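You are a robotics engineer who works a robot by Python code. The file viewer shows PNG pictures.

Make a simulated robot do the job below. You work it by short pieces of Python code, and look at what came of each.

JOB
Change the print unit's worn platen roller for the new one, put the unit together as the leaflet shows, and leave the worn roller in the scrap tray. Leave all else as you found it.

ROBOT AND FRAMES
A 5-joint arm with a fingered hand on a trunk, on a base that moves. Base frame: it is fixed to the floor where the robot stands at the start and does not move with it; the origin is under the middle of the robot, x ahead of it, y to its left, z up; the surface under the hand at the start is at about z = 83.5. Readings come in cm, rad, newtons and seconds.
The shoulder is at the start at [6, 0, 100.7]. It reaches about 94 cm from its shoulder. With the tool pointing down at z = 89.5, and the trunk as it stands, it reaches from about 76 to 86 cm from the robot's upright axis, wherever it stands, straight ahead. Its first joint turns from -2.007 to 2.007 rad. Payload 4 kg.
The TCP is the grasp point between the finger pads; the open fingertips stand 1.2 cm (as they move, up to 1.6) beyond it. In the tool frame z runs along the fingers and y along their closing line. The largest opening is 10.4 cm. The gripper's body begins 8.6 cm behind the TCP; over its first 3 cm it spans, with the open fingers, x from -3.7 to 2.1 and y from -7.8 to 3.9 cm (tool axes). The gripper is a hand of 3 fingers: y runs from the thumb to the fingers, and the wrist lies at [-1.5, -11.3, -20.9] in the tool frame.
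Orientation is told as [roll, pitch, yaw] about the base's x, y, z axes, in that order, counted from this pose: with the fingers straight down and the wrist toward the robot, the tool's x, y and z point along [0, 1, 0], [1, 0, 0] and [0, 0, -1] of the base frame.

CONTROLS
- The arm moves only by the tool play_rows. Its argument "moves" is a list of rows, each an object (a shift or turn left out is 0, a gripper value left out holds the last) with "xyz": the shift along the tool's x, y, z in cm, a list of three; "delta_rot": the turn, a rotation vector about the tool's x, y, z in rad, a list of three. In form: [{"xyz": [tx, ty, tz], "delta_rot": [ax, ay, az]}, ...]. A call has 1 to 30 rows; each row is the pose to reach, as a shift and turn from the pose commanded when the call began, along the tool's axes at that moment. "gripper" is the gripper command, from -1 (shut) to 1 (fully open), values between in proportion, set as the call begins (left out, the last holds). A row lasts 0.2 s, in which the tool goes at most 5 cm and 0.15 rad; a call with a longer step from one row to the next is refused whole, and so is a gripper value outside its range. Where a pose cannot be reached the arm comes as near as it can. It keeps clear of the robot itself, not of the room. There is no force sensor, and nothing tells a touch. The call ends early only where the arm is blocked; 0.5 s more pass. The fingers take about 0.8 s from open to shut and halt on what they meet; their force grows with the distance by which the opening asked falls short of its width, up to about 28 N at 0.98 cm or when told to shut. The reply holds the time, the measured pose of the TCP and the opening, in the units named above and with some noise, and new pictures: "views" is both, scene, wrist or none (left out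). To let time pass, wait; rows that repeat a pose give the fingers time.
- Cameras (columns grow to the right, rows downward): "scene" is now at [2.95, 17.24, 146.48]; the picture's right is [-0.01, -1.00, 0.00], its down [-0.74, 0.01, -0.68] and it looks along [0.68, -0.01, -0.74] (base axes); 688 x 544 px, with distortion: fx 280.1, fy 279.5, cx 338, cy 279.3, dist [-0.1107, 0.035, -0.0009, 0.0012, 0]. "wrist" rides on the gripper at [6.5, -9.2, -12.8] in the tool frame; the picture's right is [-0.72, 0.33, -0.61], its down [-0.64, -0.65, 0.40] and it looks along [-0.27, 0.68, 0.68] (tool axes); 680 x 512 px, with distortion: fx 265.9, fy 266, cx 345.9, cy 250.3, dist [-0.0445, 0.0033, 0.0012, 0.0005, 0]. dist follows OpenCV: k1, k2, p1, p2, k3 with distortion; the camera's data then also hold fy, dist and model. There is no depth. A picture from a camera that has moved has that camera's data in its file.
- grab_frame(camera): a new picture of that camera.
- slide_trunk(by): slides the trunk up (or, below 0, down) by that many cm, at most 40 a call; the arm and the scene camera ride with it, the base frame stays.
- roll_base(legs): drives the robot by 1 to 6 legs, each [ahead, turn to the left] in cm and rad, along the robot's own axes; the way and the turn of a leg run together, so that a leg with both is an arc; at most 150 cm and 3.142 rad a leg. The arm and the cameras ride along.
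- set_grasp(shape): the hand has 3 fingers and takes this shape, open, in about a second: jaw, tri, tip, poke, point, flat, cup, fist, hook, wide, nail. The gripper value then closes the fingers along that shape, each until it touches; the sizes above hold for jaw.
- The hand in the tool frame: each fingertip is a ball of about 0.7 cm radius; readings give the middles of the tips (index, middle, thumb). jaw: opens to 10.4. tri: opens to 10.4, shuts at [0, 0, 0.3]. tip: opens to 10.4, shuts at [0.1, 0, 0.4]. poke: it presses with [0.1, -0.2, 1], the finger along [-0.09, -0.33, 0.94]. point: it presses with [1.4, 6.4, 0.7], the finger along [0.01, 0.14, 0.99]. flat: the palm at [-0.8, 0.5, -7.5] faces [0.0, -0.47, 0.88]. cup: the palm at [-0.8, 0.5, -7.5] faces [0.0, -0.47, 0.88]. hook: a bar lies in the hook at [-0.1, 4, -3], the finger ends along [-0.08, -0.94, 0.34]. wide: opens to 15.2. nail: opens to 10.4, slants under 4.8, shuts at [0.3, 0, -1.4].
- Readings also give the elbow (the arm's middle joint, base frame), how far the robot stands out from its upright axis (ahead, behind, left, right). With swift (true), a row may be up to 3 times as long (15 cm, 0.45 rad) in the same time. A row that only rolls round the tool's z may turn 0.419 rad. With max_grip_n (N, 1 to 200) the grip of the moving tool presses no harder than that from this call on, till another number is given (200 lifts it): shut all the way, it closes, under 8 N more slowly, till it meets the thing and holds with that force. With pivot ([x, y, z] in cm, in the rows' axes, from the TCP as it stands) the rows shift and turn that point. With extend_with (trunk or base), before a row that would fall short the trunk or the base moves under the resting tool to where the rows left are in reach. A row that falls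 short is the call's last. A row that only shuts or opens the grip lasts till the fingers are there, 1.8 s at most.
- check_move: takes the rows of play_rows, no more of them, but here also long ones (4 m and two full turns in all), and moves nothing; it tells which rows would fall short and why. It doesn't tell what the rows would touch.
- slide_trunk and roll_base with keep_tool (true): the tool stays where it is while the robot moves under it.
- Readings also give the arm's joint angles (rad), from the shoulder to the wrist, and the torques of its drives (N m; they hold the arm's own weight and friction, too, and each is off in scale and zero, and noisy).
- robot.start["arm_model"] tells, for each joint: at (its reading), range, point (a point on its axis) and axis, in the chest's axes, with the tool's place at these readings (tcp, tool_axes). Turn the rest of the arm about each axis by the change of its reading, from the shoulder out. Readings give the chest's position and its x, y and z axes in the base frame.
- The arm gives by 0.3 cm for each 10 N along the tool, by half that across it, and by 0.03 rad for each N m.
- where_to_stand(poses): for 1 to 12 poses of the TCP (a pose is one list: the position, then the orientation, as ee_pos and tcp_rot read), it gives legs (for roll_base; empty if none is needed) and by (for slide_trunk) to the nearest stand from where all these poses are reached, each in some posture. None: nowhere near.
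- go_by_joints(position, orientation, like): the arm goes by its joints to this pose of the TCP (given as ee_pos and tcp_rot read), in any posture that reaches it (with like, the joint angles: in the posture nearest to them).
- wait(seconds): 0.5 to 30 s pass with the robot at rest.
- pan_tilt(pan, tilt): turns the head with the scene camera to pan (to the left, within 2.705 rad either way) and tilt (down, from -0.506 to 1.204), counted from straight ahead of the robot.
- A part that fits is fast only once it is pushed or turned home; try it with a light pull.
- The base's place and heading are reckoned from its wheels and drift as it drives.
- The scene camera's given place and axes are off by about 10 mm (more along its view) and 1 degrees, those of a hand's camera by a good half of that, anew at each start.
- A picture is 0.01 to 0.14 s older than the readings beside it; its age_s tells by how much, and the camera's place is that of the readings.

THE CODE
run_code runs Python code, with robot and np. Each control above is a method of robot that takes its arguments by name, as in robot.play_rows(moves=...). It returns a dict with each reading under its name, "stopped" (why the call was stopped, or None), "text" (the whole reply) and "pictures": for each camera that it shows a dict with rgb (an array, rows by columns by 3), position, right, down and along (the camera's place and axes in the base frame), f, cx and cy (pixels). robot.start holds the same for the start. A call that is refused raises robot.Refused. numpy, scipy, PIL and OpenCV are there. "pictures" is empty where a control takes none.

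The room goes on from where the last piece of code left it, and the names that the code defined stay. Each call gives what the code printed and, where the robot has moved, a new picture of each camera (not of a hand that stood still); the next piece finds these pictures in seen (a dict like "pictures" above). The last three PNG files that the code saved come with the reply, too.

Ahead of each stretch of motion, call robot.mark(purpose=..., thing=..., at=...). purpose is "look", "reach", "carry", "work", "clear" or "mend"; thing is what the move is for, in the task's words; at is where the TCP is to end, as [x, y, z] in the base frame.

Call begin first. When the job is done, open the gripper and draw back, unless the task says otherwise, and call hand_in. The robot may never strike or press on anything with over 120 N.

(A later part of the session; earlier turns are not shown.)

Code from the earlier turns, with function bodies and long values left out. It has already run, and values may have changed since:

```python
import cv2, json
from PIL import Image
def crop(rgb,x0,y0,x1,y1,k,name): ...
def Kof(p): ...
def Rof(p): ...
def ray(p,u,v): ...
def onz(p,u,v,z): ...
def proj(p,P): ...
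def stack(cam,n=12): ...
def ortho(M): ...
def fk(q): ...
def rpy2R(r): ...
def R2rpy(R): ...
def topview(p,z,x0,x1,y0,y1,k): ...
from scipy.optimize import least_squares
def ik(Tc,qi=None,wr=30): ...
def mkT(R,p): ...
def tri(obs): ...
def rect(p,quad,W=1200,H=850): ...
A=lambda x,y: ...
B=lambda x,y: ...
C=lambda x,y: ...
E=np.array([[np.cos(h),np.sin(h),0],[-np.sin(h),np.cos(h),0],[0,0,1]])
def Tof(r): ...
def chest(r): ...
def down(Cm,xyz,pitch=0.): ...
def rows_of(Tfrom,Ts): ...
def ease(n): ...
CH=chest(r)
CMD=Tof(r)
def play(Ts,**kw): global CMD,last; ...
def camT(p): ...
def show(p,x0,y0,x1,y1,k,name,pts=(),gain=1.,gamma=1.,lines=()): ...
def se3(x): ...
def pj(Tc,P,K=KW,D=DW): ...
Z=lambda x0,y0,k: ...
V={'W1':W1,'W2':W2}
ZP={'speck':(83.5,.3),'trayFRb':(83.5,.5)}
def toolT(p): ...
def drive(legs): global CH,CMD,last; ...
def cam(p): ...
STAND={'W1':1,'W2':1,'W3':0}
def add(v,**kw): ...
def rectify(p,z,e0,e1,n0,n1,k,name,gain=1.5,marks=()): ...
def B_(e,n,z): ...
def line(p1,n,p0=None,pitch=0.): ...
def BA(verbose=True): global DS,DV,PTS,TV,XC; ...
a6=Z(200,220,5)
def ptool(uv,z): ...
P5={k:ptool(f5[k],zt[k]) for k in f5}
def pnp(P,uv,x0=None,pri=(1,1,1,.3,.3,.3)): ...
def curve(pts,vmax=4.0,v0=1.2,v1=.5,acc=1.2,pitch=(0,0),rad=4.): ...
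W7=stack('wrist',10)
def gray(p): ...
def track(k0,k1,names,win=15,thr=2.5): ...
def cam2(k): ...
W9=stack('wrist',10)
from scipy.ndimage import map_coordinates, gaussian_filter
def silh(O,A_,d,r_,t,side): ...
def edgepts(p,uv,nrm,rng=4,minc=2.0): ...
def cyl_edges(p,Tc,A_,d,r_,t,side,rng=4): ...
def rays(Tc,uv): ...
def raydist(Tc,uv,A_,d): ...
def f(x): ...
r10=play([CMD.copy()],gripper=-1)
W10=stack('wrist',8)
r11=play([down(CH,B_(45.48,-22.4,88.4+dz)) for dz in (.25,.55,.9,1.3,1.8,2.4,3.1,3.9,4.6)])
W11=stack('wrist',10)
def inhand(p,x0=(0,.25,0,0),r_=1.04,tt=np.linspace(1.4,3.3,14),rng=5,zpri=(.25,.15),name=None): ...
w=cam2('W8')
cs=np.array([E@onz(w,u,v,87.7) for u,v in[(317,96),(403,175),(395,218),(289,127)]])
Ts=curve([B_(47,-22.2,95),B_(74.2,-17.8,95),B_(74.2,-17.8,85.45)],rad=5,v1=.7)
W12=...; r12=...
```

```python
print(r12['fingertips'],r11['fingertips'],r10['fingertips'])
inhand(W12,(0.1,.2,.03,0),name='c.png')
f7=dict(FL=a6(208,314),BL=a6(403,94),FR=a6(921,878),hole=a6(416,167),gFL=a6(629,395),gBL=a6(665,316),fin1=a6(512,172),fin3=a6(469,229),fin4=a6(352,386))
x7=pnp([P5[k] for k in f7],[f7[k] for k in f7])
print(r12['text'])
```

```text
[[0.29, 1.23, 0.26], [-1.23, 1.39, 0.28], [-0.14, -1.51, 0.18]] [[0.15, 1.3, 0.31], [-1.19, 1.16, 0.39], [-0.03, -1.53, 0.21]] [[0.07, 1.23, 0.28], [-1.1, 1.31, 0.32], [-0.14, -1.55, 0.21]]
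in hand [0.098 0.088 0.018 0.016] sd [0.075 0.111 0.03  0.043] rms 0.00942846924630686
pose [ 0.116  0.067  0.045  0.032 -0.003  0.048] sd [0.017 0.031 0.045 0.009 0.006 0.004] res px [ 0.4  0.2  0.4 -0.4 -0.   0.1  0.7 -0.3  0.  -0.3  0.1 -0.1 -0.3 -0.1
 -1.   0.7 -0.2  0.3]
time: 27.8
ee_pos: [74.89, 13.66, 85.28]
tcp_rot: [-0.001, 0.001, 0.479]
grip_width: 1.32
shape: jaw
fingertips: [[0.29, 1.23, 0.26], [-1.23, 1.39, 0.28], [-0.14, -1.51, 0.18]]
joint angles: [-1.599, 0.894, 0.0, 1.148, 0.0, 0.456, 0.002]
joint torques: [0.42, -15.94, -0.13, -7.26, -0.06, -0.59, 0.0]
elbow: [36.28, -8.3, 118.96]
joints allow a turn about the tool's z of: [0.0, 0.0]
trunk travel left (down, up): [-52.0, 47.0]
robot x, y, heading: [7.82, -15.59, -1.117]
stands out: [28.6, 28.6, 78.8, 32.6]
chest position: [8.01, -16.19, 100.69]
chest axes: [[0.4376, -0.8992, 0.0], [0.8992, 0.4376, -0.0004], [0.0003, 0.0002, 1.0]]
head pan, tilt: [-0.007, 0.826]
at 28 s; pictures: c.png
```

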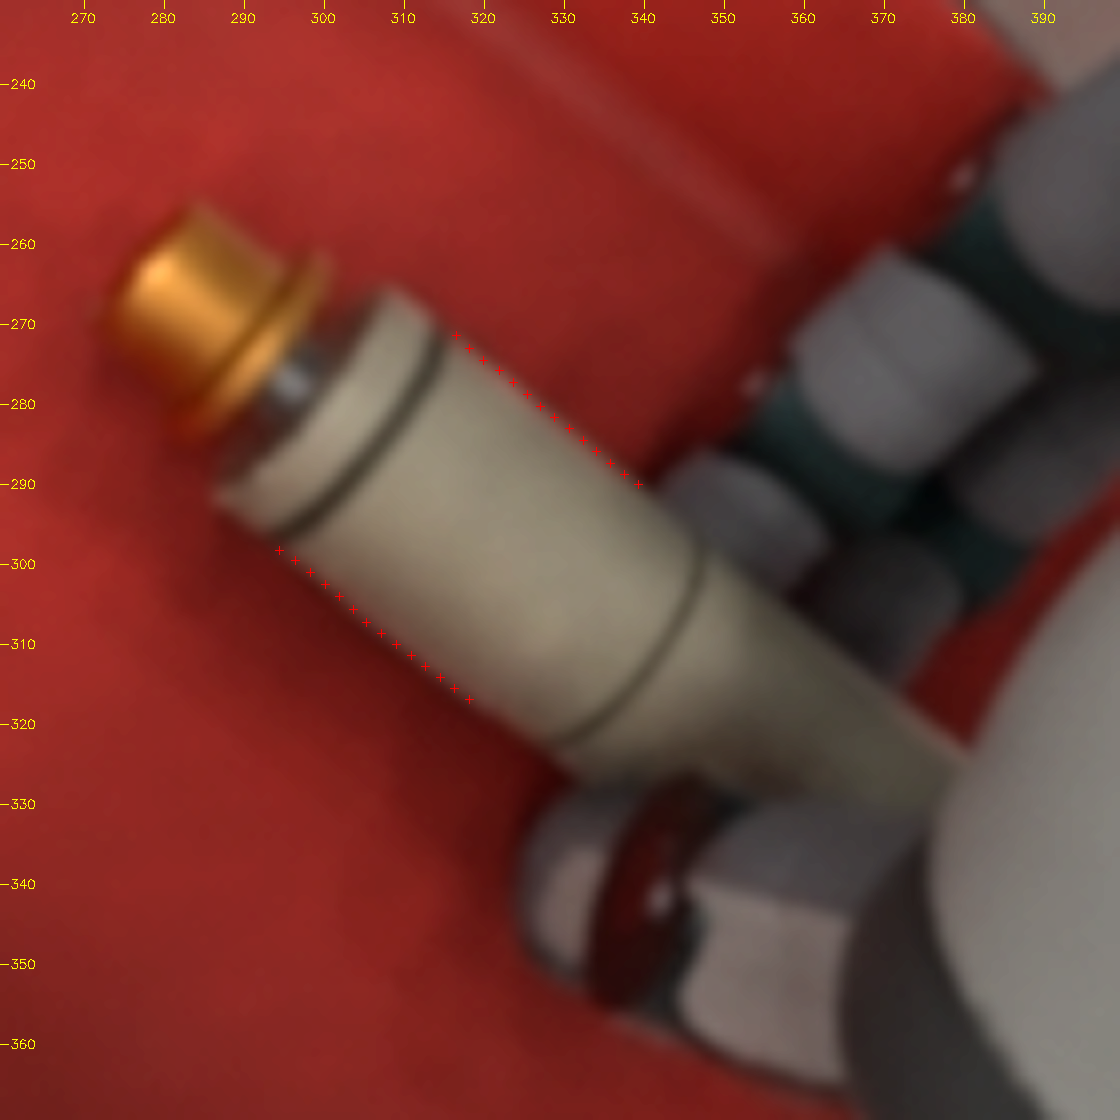

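```python
robot.mark(purpose="clear",thing="worn platen roller: leave it in the scrap tray",at=[float(x) for x in B_(68.3,-13.7,93.5)])
play([down(CH,B_(74.2,-17.8,85.2))]*2,gripper=-0.25)
Ts=curve([B_(74.2,-17.8,93.5),B_(68.3,-13.7,93.5)],rad=3.5,v0=.6,v1=1.)
r13=play(Ts); W13=stack('wrist',8); print(r13['fingertips'])
```

```text
stopped None | pos [ 74.161 -17.693  85.18 ] rot [-0.001, 0.001, 0.479] | err(tool) [ 0.109 -0.031  0.02 ] [ 0.001 -0.001  0.001] | w 3.53 | tq [0.41, -15.35, 0.03, -7.09, -0.08, -0.46, 0.0] | chest z 100.69
stopped None | pos [ 68.128 -13.778  93.52 ] rot [0.0, -0.001, 0.545] | err(tool) [-0.055 -0.181 -0.02 ] [-0.001 -0.     0.001] | w 4.16 | tq [-0.18, -12.88, -0.54, -7.22, -0.01, -0.43, 0.04] | chest z 100.69
[[0.62, 2.67, 0.42], [-1.1, 2.72, 0.36], [-0.01, -2.77, 0.24]]
at 31 s; pictures: scene, wrist
```

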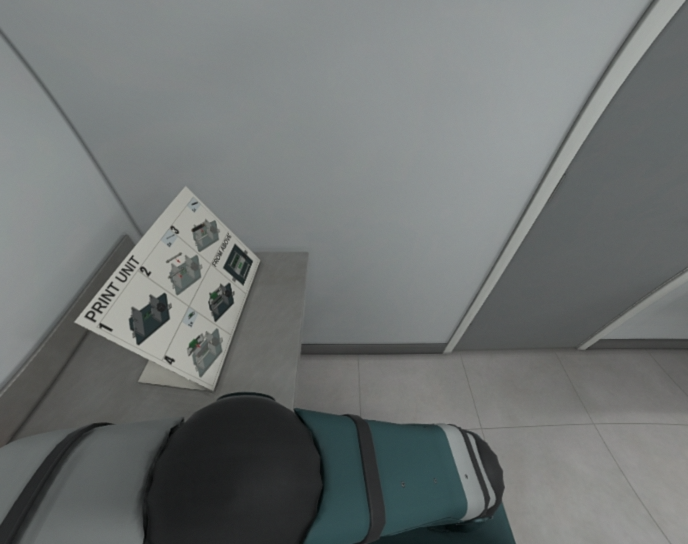

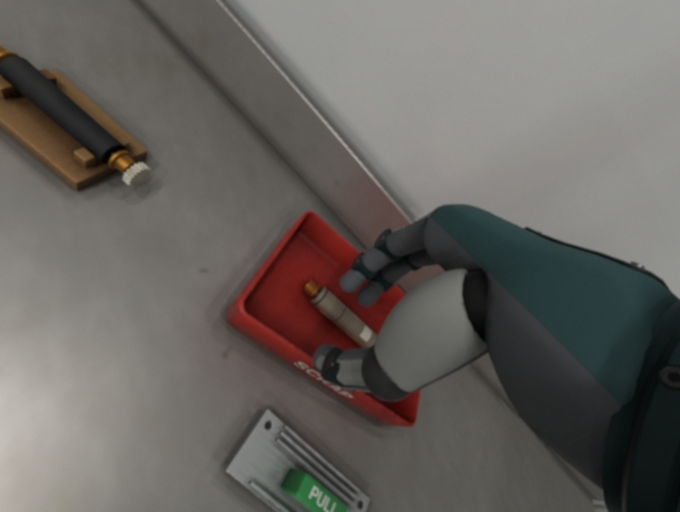

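```python
w=cam(W13); Tc=camT(w)
rectify(w,86.2,62,74,0,18,60,'a.png',gain=1.6)
A0=B_(68.2,9.5,86.2); d0=B_(-.1,1,0); d0/=np.linalg.norm(d0); ed=[]
for k in ('W1','W2','W3'):
    T_=TV[k]@XC
    for sd in (1,-1): ed.append((T_,cyl_edges(V[k],T_,A0,d0,1.0,np.linspace(-2,2,9),sd,2.5)))
for sd in (1,-1): ed.append((Tc,cyl_edges(W13,Tc,A0,d0,1.0,np.linspace(-2,2,15),sd,5)))
def f(x):
    A_=B_(x[0],9.5,x[1]); d=B_(x[2],1,0); d/=np.linalg.norm(d)
    return np.concatenate([raydist(T_,e,A_,d)-x[3] for T_,e in ed if len(e)])/.04
R_=least_squares(f,[68.2,86.2,-.1,1.0],loss='soft_l1'); print(R_.x,np.std(R_.fun)*.04)
show(W13,0,30,180,210,6,'b.png',np.vstack([ed[-1][1],ed[-2][1]]),gain=1.6)
```

```text
[68.685 85.687 -0.086  0.983] 0.02513314953181977
at 31 s; pictures: a.png, b.png
```

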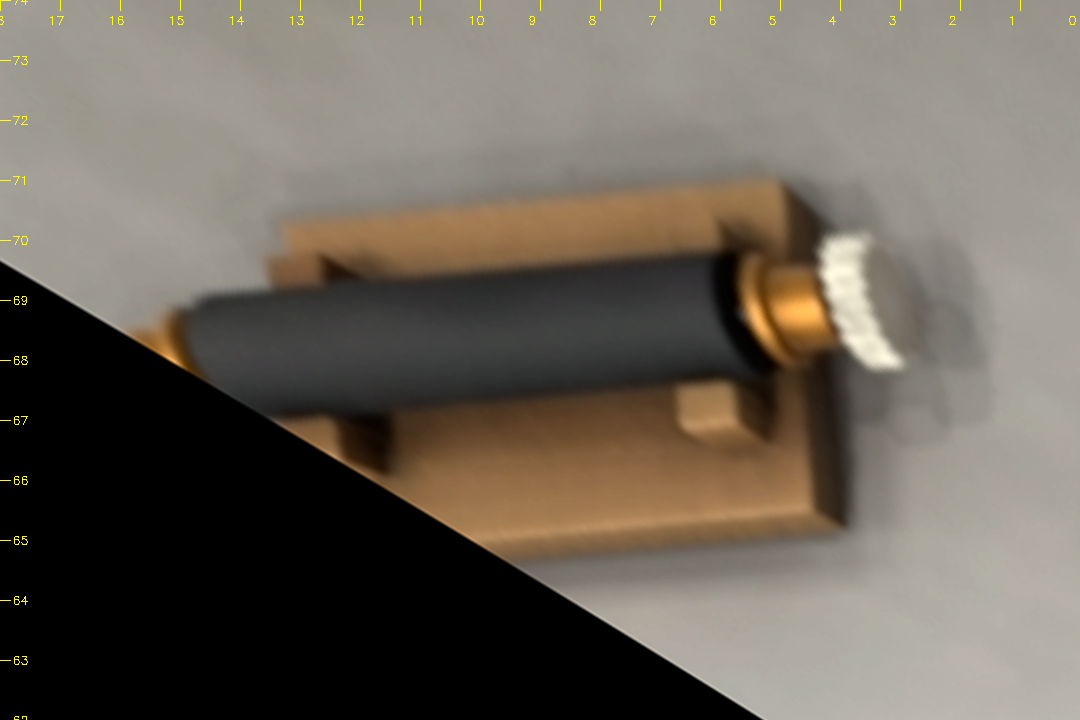

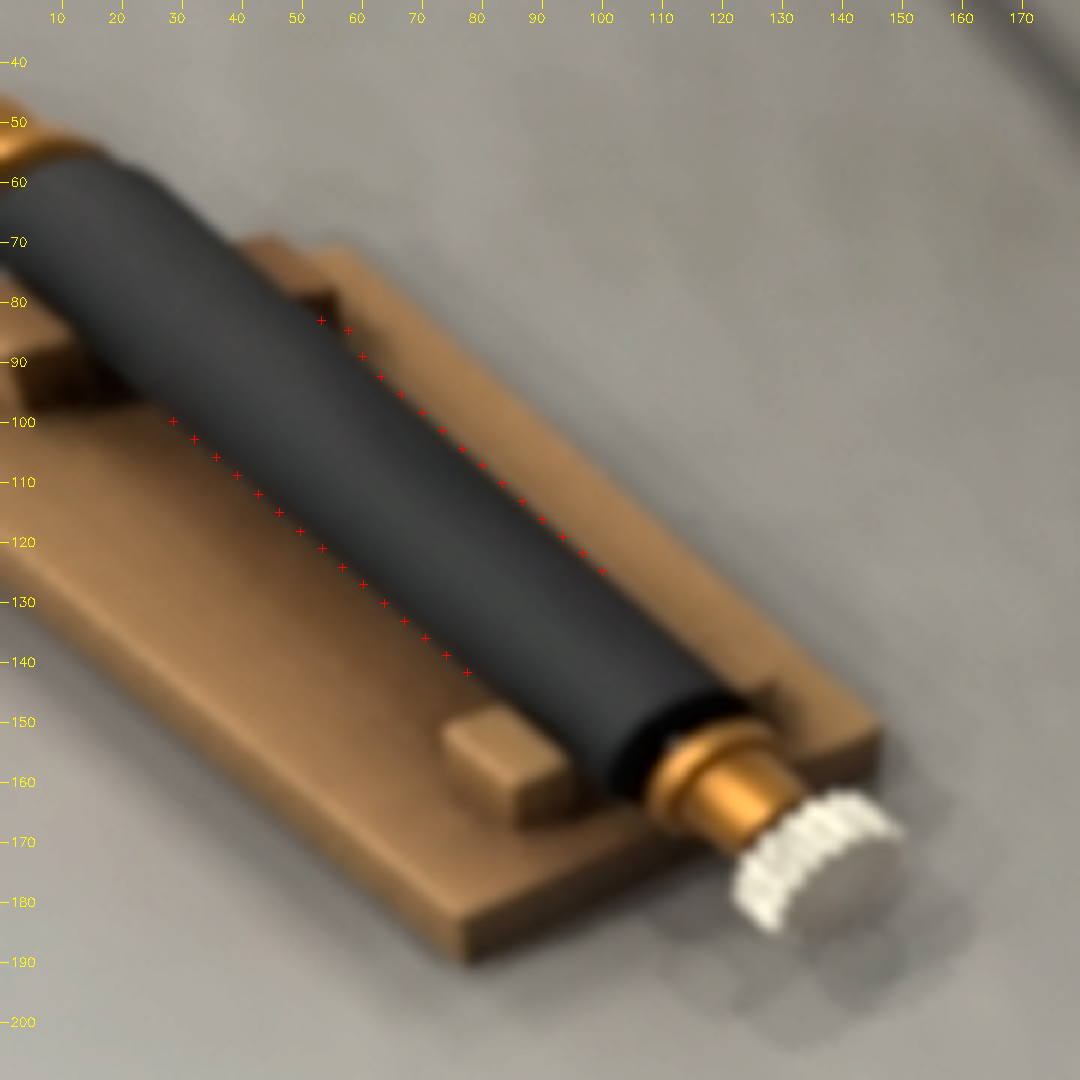

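```python
robot.mark(purpose="reach",thing="new platen roller",at=[float(x) for x in B_(67.2,11,93.5)])
r14=drive([[-24.8,0]]); W14=stack('wrist',10); S14=stack('scene',6)
show(W14,200,220,400,420,6,'a.png',gain=1.6)
rectify(cam(W14),85.8,62,75,1,19,60,'b.png',gain=1.6);
```

```text
stopped None pos [67.257 10.362 93.46 ] [0.0, -0.002, 0.544] base [-2.28, 5.36, -1.121] shoulder [ -0.055   0.017 100.677] err [0.012 0.043 0.044] w 4.16
at 33 s; pictures: scene, wrist, a.png, b.png
```

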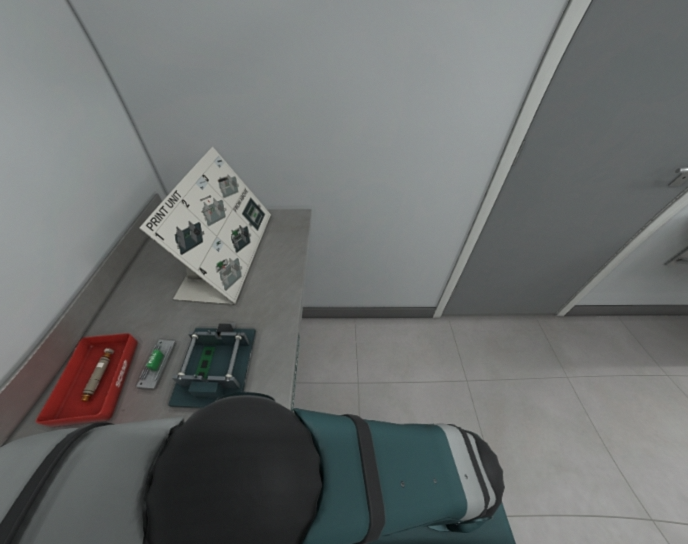

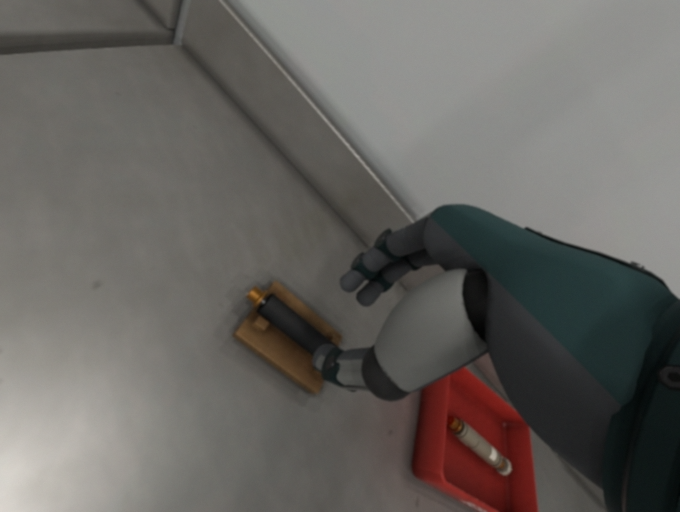

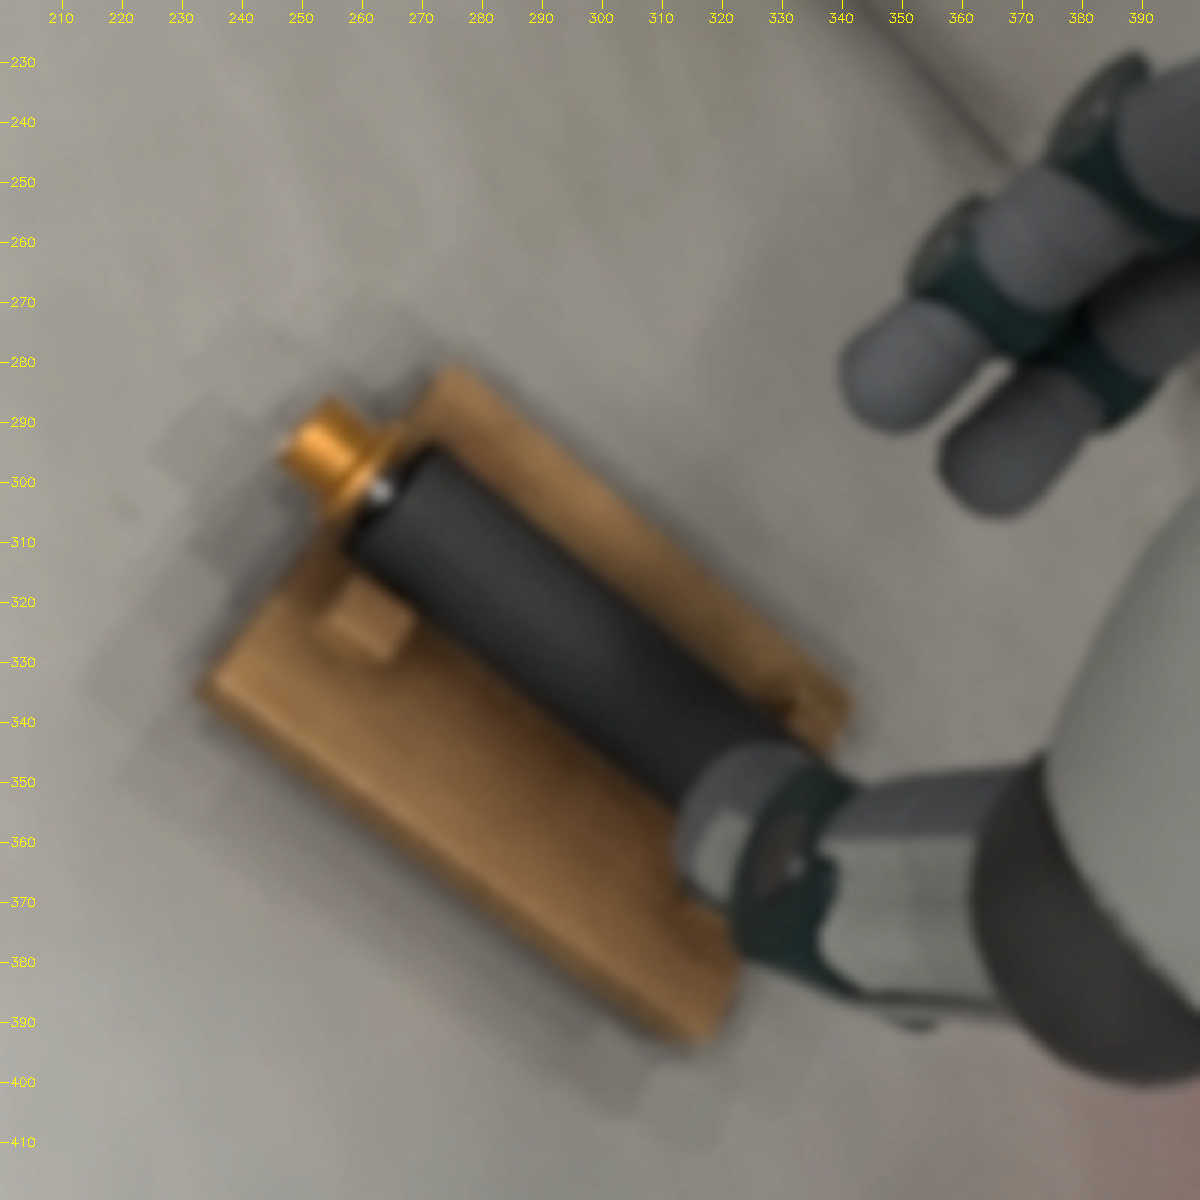

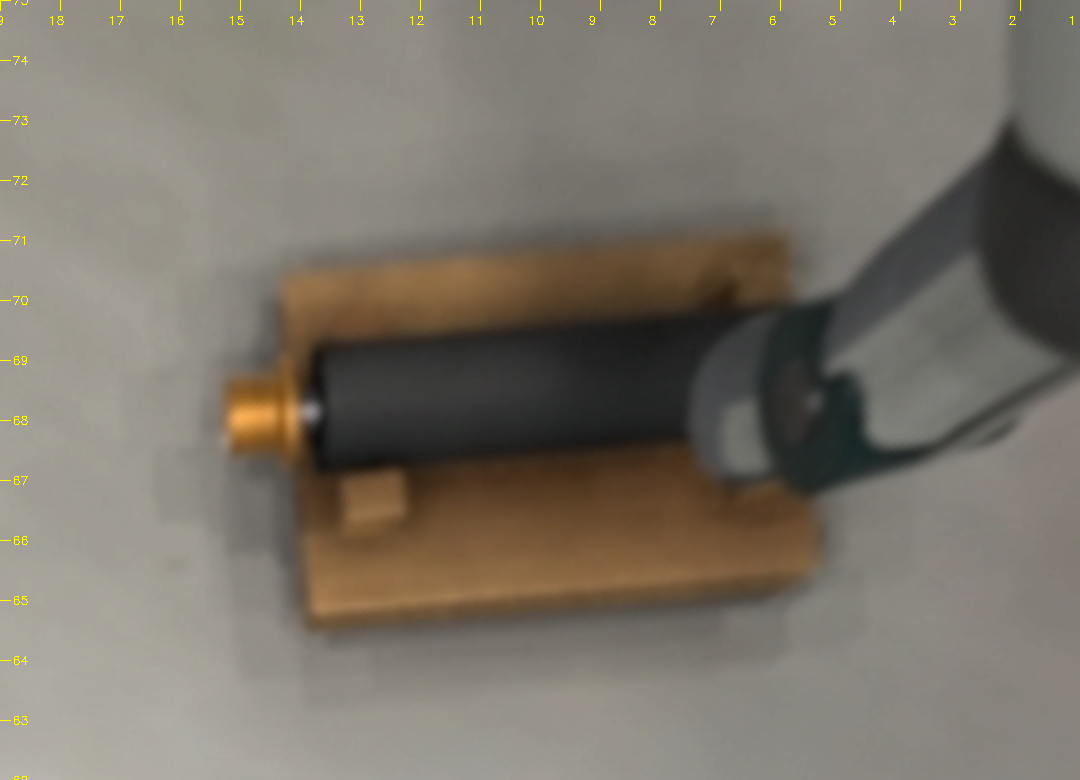

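```python
robot.mark(purpose="reach",thing="new platen roller",at=[float(x) for x in B_(68.6,9.6,85.9)])
print('actual-cmd',E@(toolT(W14)[:3,3]-CMD[:3,3]))
r15=play(line(B_(68.65,9.6,88.8),3)); W15=stack('wrist',12); print('actual-cmd',E@(toolT(W15)[:3,3]-CMD[:3,3]))
show(W15,220,220,400,420,6,'a.png',gain=1.6)
A0=B_(68.55,9.5,85.8); d0=B_(-.086,1,0); d0/=np.linalg.norm(d0); ed=[]
for p_ in (W14,W15):
    T_=toolT(p_)@XC
    for sd in (1,-1): ed.append((T_,cyl_edges(p_,T_,A0,d0,1.0,np.linspace(-1,2.4,15),sd,4)))
def f(x):
    A_=B_(x[0],9.5,x[1]); d=B_(x[2],1,0); d/=np.linalg.norm(d)
    return np.concatenate([raydist(T_,e,A_,d)-x[3] for T_,e in ed if len(e)])/.02
R_=least_squares(f,[68.5,85.8,-.1,1.0],loss='soft_l1'); print(R_.x,np.std(R_.fun)*.02)
```

```text
actual-cmd [ 0.033 -0.151  0.104]
stopped None | pos [68.673  9.509 88.77 ] rot [-0.003, 0.0, 0.535] | err(tool) [-0.093  0.012  0.03 ] [-0.    -0.003 -0.003] | w 4.16 | tq [0.52, -14.27, -0.34, -6.52, -0.04, -0.55, -0.02] | chest z 100.68
actual-cmd [-0.056 -0.216 -0.023]
[70.133 82.51  -0.086  1.155] 0.04589671413640635
at 34 s; pictures: scene, wrist, a.png
```

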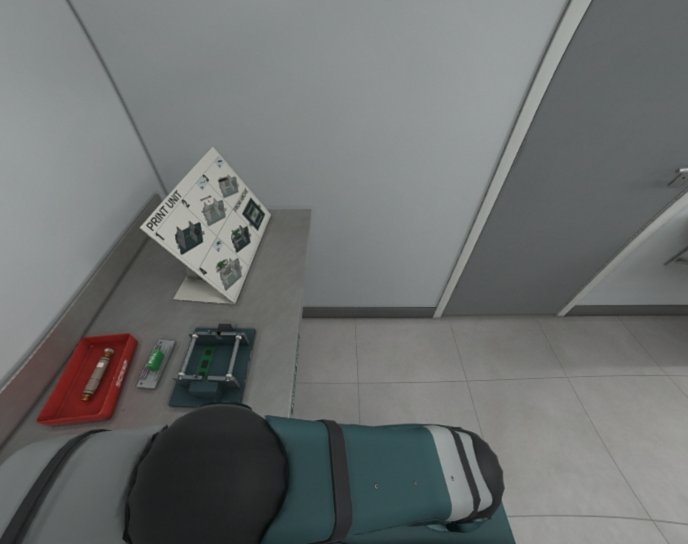

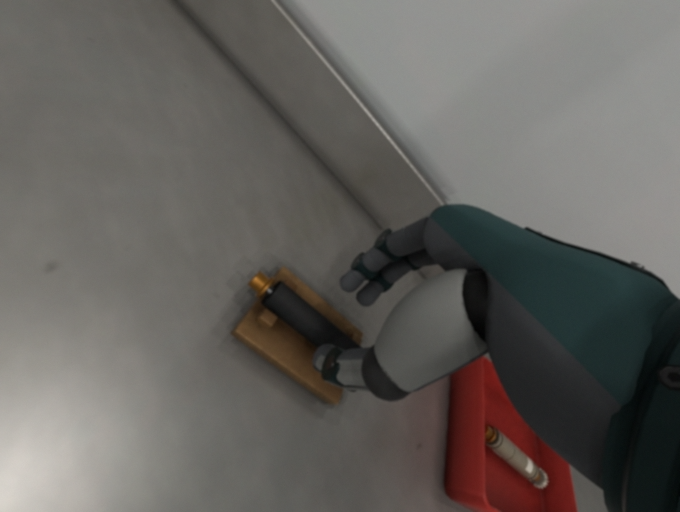

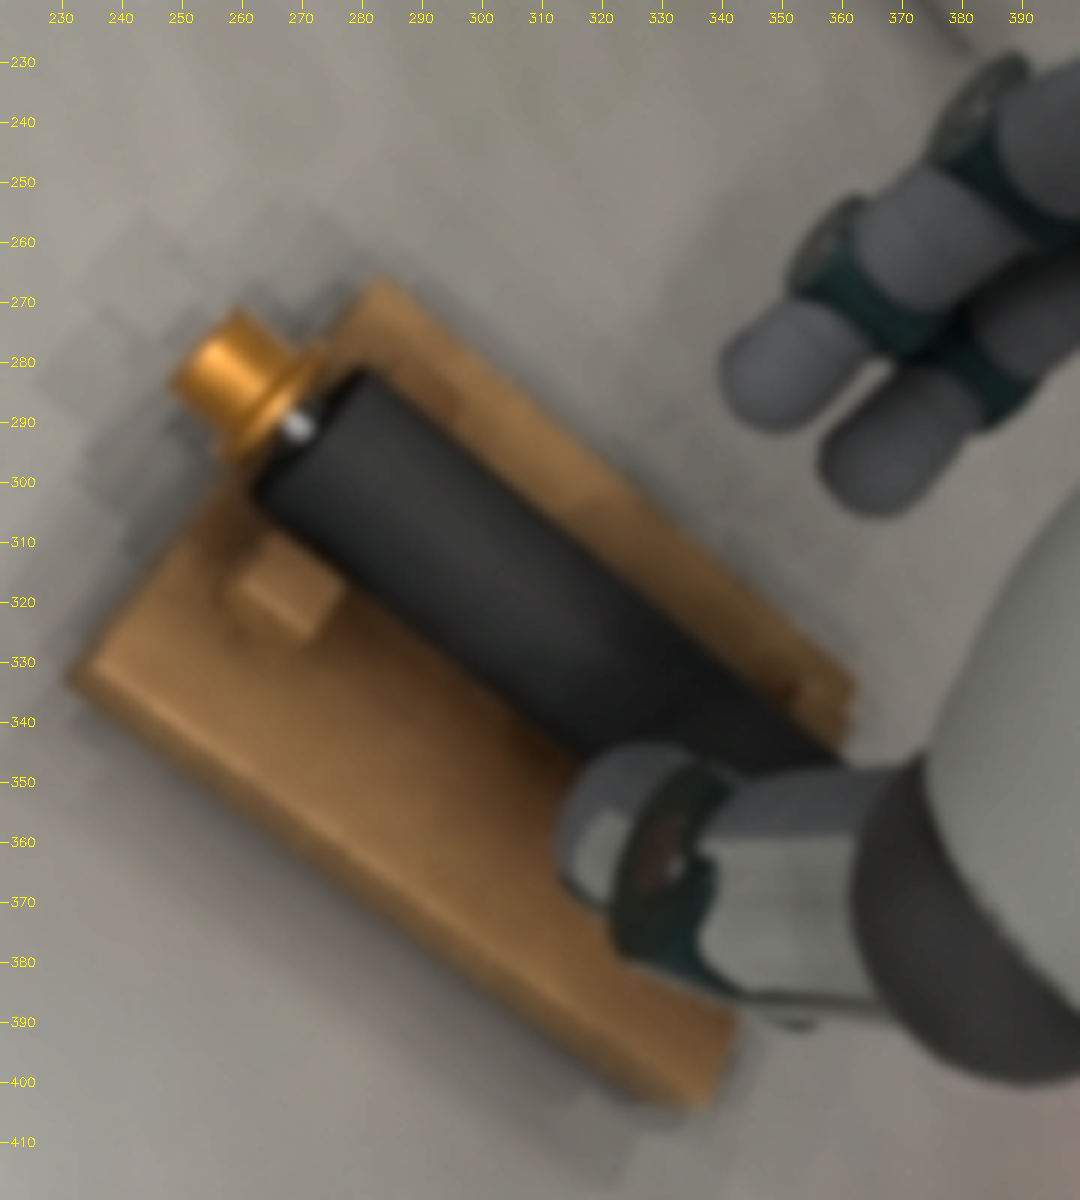

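```python
a13=Z(0,30,6); a14=Z(200,220,6); a15=Z(220,220,6)
for k,p_,st in (('W13',W13,0),('W14',W14,2),('W15',W15,2)): V[k]=p_; STAND[k]=st
add('W13',bFRt=a13(463,921),bFRb=a13(466,966),bBRt=a13(884,724),bBLt=a13(338,243),chR1=a13(514,783))
add('W14',bFRt=a14(708,1038),bBRt=a14(856,702),bBLt=a14(452,362),bFLt=a14(212,683),bFLb=a14(195,692),chL1=a14(322,622),chL2=a14(386,662))
add('W15',bFRt=a15(703,1106),bBRt=a15(860,683),bBLt=a15(382,272),bFLt=a15(88,666),bFLb=a15(63,680),chL1=a15(238,585),chL2=a15(307,642))
def blob(p,u,v,r_=4):
    g=gaussian_filter(p['rgb'].astype(float).mean(2),1.0)[int(v)-r_:int(v)+r_+1,int(u)-r_:int(u)+r_+1]; w_=np.clip(np.median(g)+.5-g,0,None)**2
    yy,xx=np.mgrid[-r_:r_+1,-r_:r_+1]; return (int(u)+(w_*xx).sum()/w_.sum(),int(v)+(w_*yy).sum()/w_.sum())
add('W13',speck=blob(W13,225,354,6),speck2=blob(W13,204,270,6)); add('W14',speck=blob(W14,419,502,5),speck2=blob(W14,390,431,5),speck3=blob(W14,97,285,7)); add('W15',speck2=blob(W15,419,445,5),speck3=blob(W15,51,266,8))
add('W7',speck=blob(W7,227,186,6),speck2=blob(W7,193,108,6))
ZP.update(speck2=(83.5,.2),speck3=(83.5,.2),speck=(83.5,.2),bFRb=(83.5,.2),bFLb=(83.5,.2))
import io,contextlib
buf=io.StringIO()
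with contextlib.redirect_stdout(buf): BA()
print('\n'.join(l for l in buf.getvalue().split('\n') if l.startswith(('mount','dv','speck','bF','bB','chL','bolt','wbs'))))
```

```text
mount [-0.135 -0.971 -0.153 -0.002 -0.001 -0.006] sd [0.054 0.066 0.119 0.003 0.003 0.003] stands [[-0.141  0.307 -0.003]
dv {'W1': [-0.039, 0.0, 0.022, -0.0, -0.001, 0.001], 'W2': [0.038, 0.012, 0.029, -0.0, 0.001, -0.001], 'W3': [-0.034, -0.022, 0.049, 0.0, 0.001, 0.001], 'W4': [0.036, 0.041, -0.048, -0.0, 0.001, 0.0], 'W5': [-0.077, -0.005, -0.003, 0.001, -0.0, -0.001], 'W7': [0.124, 0.013, 0.031, -0.0, 0.0, 0.001], 'W8': [0.05, -0.011, -0.068, -0.0, 0.0, 0.0], 'W6': [-0.035, -0.032, 0.007, 0.0, -0.001, -0.001], 'W9': [0.018, 0.004, -0.039, -0.0, -0.0, 0.0], 'W13': [-0.065, 0.004, 0.015, 0.0, -0.0, -0.0], 'W14': [-0.031, -0.081, 0.008, 0.0, -0.0, -0.0], 'W15': [0.033, 0.081, -0.02, 0.0, 0.0, 0.0]}
bolt      [ 45.025 -11.245  84.188] [ 0.2 -0.2 -0.1 -0.  -0.1  0.2 -0.1 -0.2 -0.1  0.5  0.2 -0.   0.   0.1
speck     [ 64.789 -10.975  83.581] [ 0.1 -0.  -0.  -0.3  0.2 -0.2  0.6 -0.1 -0.8  0.4]
wbs1      [ 51.312 -16.613  89.562] [-0.  -0.   0.  -0.1  0.1  0.2]
wbs2      [ 51.277 -17.339  89.668] [ 0.1  0.  -0.3 -0.4  0.1  0.3]
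bFRt      [65.934  5.31  84.569] [-0.1  0.1 -0.2  0.3  0.2 -0.4]
bFRb      [65.949  5.393 83.5  ] [-0. -0.]
bBRt      [71.802  5.898 84.661] [-0.2  0.3  0.1 -0.4  0.2  0.1]
bBLt      [70.921 14.841 84.71 ] [ 0.1 -0.1  0.1 -0.2 -0.2  0.3]
bFLt      [63.147 14.843 90.059] [-0. -0.  0.  0.]
bFLb      [65.101 14.186 83.503] [-0.3  0.   0.3 -0. ]
chL1      [64.595 14.322 89.451] [ 0.1  0.1 -0.1 -0.1]
chL2      [66.694 12.615 84.813] [ 0.   0.1 -0.  -0.1]
speck2    [68.354 -4.896 83.429] [ 0.1  0.1 -0.6  0.1 -0.2  0.2  0.5 -0.4]
speck3    [61.499 23.423 83.393] [ 0.2  0.  -0.1 -0. ]
at 34 s; pictures: none, as the robot has not moved
```

```python
A0=B_(68.7,10,85.7); d0=B_(-.086,1,0); d0/=np.linalg.norm(d0); ed=[]
for k,rg in (('W1',2.5),('W2',2.5),('W3',2.5),('W13',4),('W14',4),('W15',4)):
    T_=TV[k]@XC
    for sd in (1,-1): ed.append((T_,cyl_edges(V[k],T_,A0,d0,1.0,np.linspace(-1.2,2,12),sd,rg)))
def f(x):
    A_=B_(x[0],10,x[1]); d=B_(x[2],1,0); d/=np.linalg.norm(d)
    return np.concatenate([raydist(T_,e,A_,d)-x[3] for T_,e in ed if len(e)])/.03
R_=least_squares(f,[68.7,85.7,-.086,1.0],loss='soft_l1'); print(R_.x,np.std(R_.fun)*.03, DS)
xr=R_.x; An=B_(xr[0],10,xr[1]); dn=B_(xr[2],1,0); dn/=np.linalg.norm(dn)
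Ti=np.linalg.inv(TV['W15']); At=Ti[:3,:3]@An+Ti[:3,3]; dt=Ti[:3,:3]@dn; At=At-dt*At[0]/dt[0]; print('axis in tool',At,dt)
def unroll(p,A_,d,name,k=110,t0=-1,t1=7.2,wd=1.6,Tc=None,gain=1.7):
    Tc=XC if Tc is None else Tc
    O=Tc[:3,3]; u=(O-A_)-d*((O-A_)@d); u/=np.linalg.norm(u); v=np.cross(d,u)
    ts=t1-(np.arange(int((t1-t0)*k))+.5)/k; ws=wd-(np.arange(int(2*wd*k))+.5)/k
    Wd,Tt=np.meshgrid(ws,ts,indexing='ij'); P=A_+Tt.reshape(-1,1)*d+Wd.reshape(-1,1)*v
    uv=pj(Tc,P).reshape(Wd.shape+(2,)).astype(np.float32)
    im=np.ascontiguousarray(np.clip(cv2.remap(p['rgb'],uv[...,0],uv[...,1],cv2.INTER_CUBIC)*float(gain),0,255).astype(np.uint8))
    for t in np.arange(np.ceil(t0*2)/2,t1,.5):
        x=int((t1-t)*k); cv2.line(im,(x,0),(x,12),(255,255,0),1); cv2.putText(im,f'{t:.1f}',(x-12,26),0,.4,(255,255,0),1)
    cv2.line(im,(0,int(wd*k)),(12,int(wd*k)),(255,255,0),1)
    if name: Image.fromarray(im).save(name)
    return im
i1=unroll(W15,At,dt,None)
def axis_tool(T,A_,d):
    Ti=np.linalg.inv(T); a=Ti[:3,:3]@A_+Ti[:3,3]; d=Ti[:3,:3]@d; d=d*np.sign(d[0]); return a-d*a[0]/d[0],d
Aw,dw=B_(45.346,-22.5,88.15),B_(-.011,1,0)
i2=unroll(W9,*axis_tool(TV['W9'],Aw,dw),None)
i3=unroll(W12,np.array([0,.14,.15]),np.array([1,.008,0.]),None)
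Image.fromarray(np.vstack([i1,i2,i3])).save('a.png')
print(axis_tool(TV['W9'],Aw,dw), E@TV['W9'][:3,3],E@TV['W15'][:3,3])
```

```text
[68.456 85.751 -0.093  0.982] 0.055188196822718895 [[-0.141  0.307 -0.003]
 [-0.061  0.26   0.005]]
axis in tool [ 0.    -0.219  3.046] [ 0.999  0.032 -0.002]
(array([0.   , 0.031, 0.17 ]), array([ 1.   , -0.006,  0.   ])) [ 45.315 -22.45   88.32 ] [68.666 10.065 88.797]
at 34 s; pictures: a.png
```

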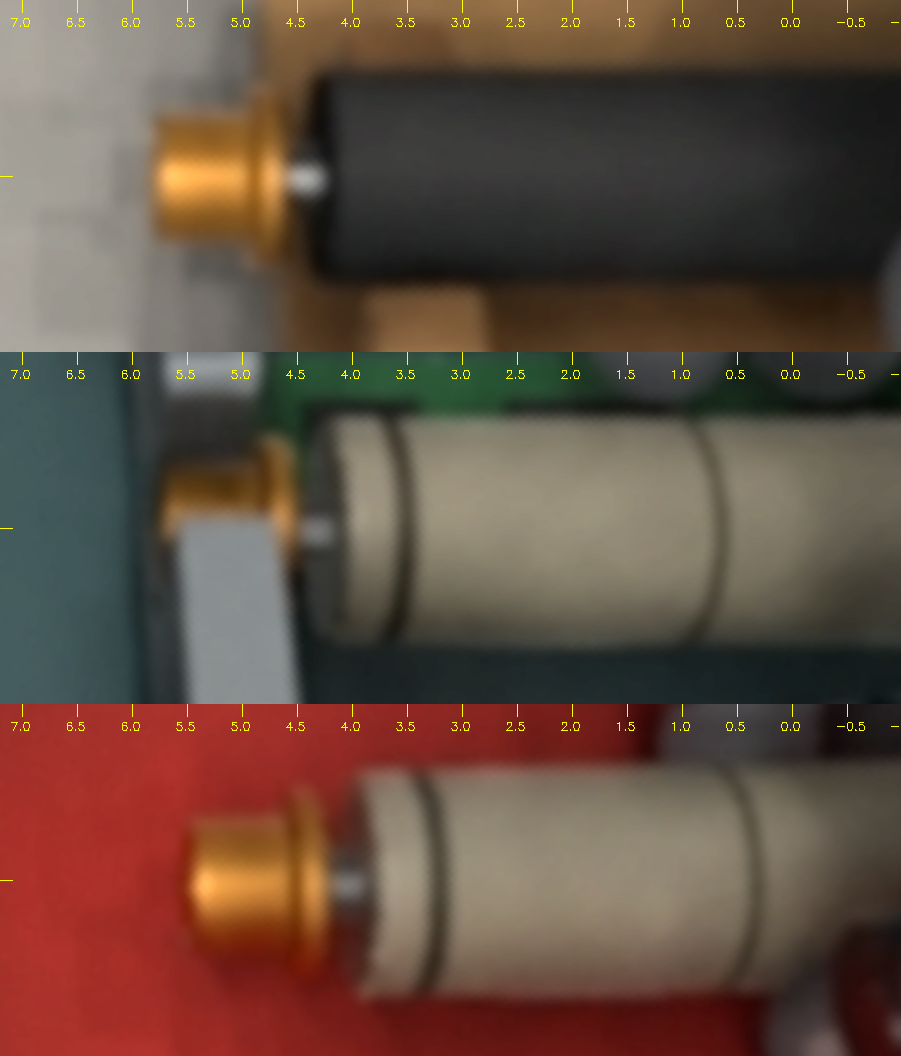

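```python
tg=(CMD@[0.03,-0.3,2.85,1])[:3]; print(E@tg)
play(line(tg,3))
r16=play([CMD.copy()],gripper=-1,max_grip_n=16); W16=stack('wrist',10); print(r16['fingertips'])
x16=inhand(W16,(0.1,.2,.03,0),r_=.97,name='a.png')
```

```text
[68.349  9.595 85.95 ]
stopped None | pos [68.385  9.625 85.93 ] rot [-0.003, -0.002, 0.535] | err(tool) [0.025 0.04  0.02 ] [-0.002 -0.003 -0.003] | w 4.16 | tq [-0.2, -14.37, -0.19, -6.54, -0.04, -0.52, -0.03] | chest z 100.68
stopped None | pos [68.332  9.627 85.91 ] rot [-0.003, -0.002, 0.535] | err(tool) [ 0.034 -0.013  0.04 ] [-0.002 -0.003 -0.003] | w 1.78 | tq [-0.11, -13.83, 0.03, -6.53, -0.02, -0.61, -0.04] | chest z 100.68
[[0.59, 1.3, 0.5], [-1.13, 1.36, 0.31], [0.01, -1.68, 0.16]]
in hand [-0.259  0.095  0.06   0.034] sd [0.087 0.128 0.04  0.054] rms 0.02225979975258531
at 36 s; pictures: scene, wrist, a.png
```

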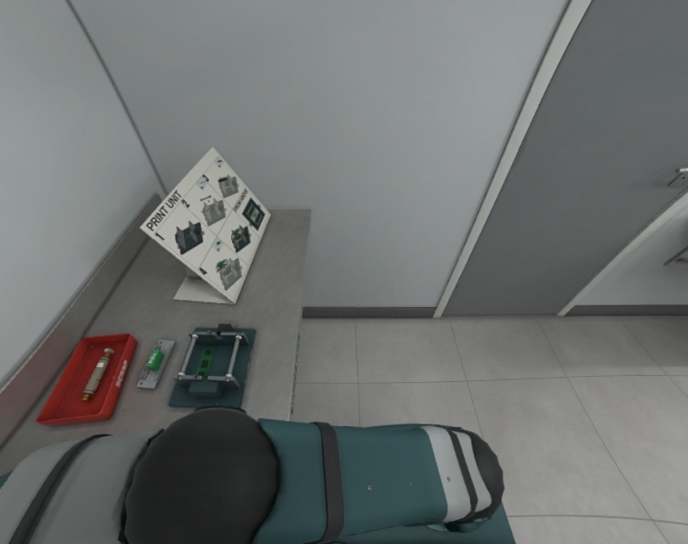

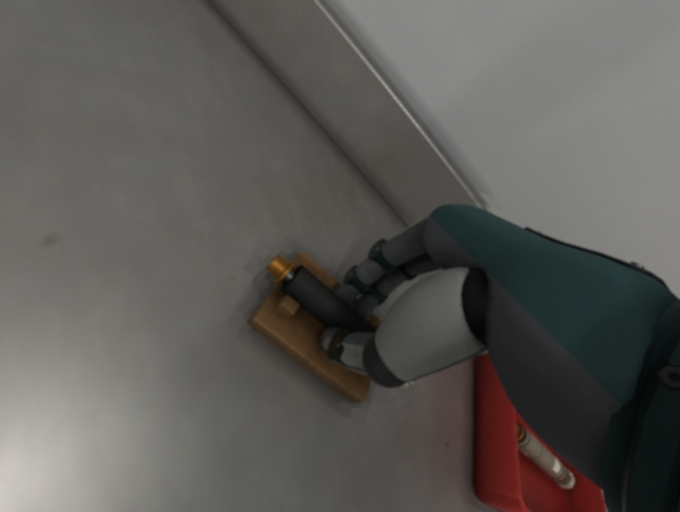

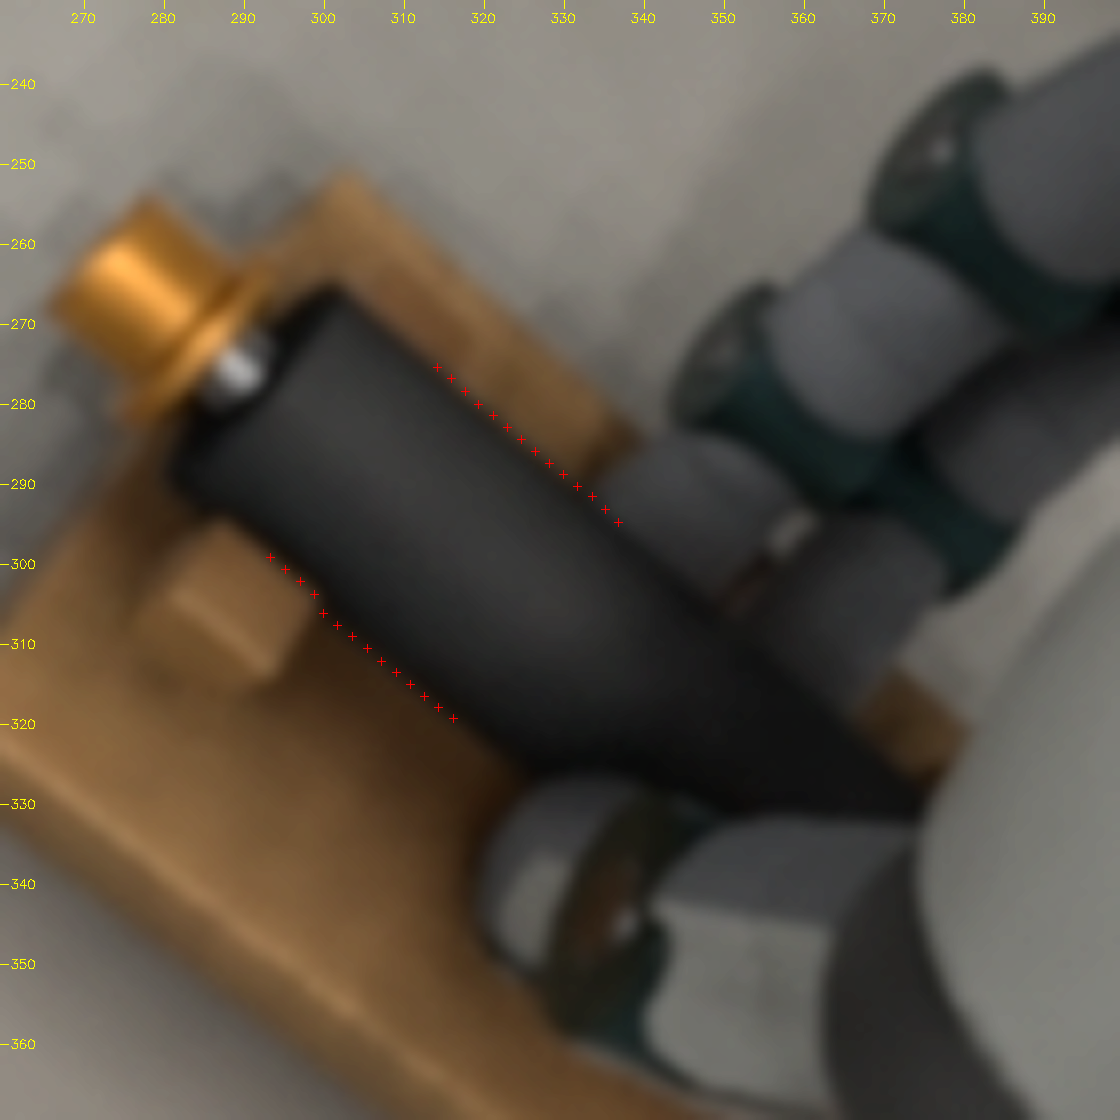

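```python
p0=E@CMD[:3,3]
Ts=curve([B_(p0[0],p0[1],94),B_(44.4,2.5,94)],rad=4.5,v0=.5,v1=1.)
robot.mark(purpose="carry",thing="new platen roller to the print unit",at=[float(x) for x in B_(45.3,-22.5,94)])
r17=play(Ts); W17=stack('wrist',12); print(r17['fingertips'])
x17=inhand(W17,(-0.1,.2,.03,0),r_=.97,name='a.png')
show(W17,240,230,450,420,5,'b.png',gain=1.6)
```

```text
stopped None | pos [44.292  2.559 94.12 ] rot [0.0, 0.0, 0.436] | err(tool) [ 0.062 -0.107 -0.12 ] [0.    0.    0.001] | w 1.53 | tq [0.16, -5.8, -0.26, -6.93, -0.06, -0.43, -0.04] | chest z 100.68
[[0.51, 1.3, 0.43], [-1.09, 1.3, 0.39], [0.0, -1.58, 0.22]]
in hand [-0.112  0.308  0.047  0.016] sd [0.067 0.099 0.027 0.039] rms 0.00302829239352605
at 39 s; pictures: scene, wrist, a.png, b.png
```

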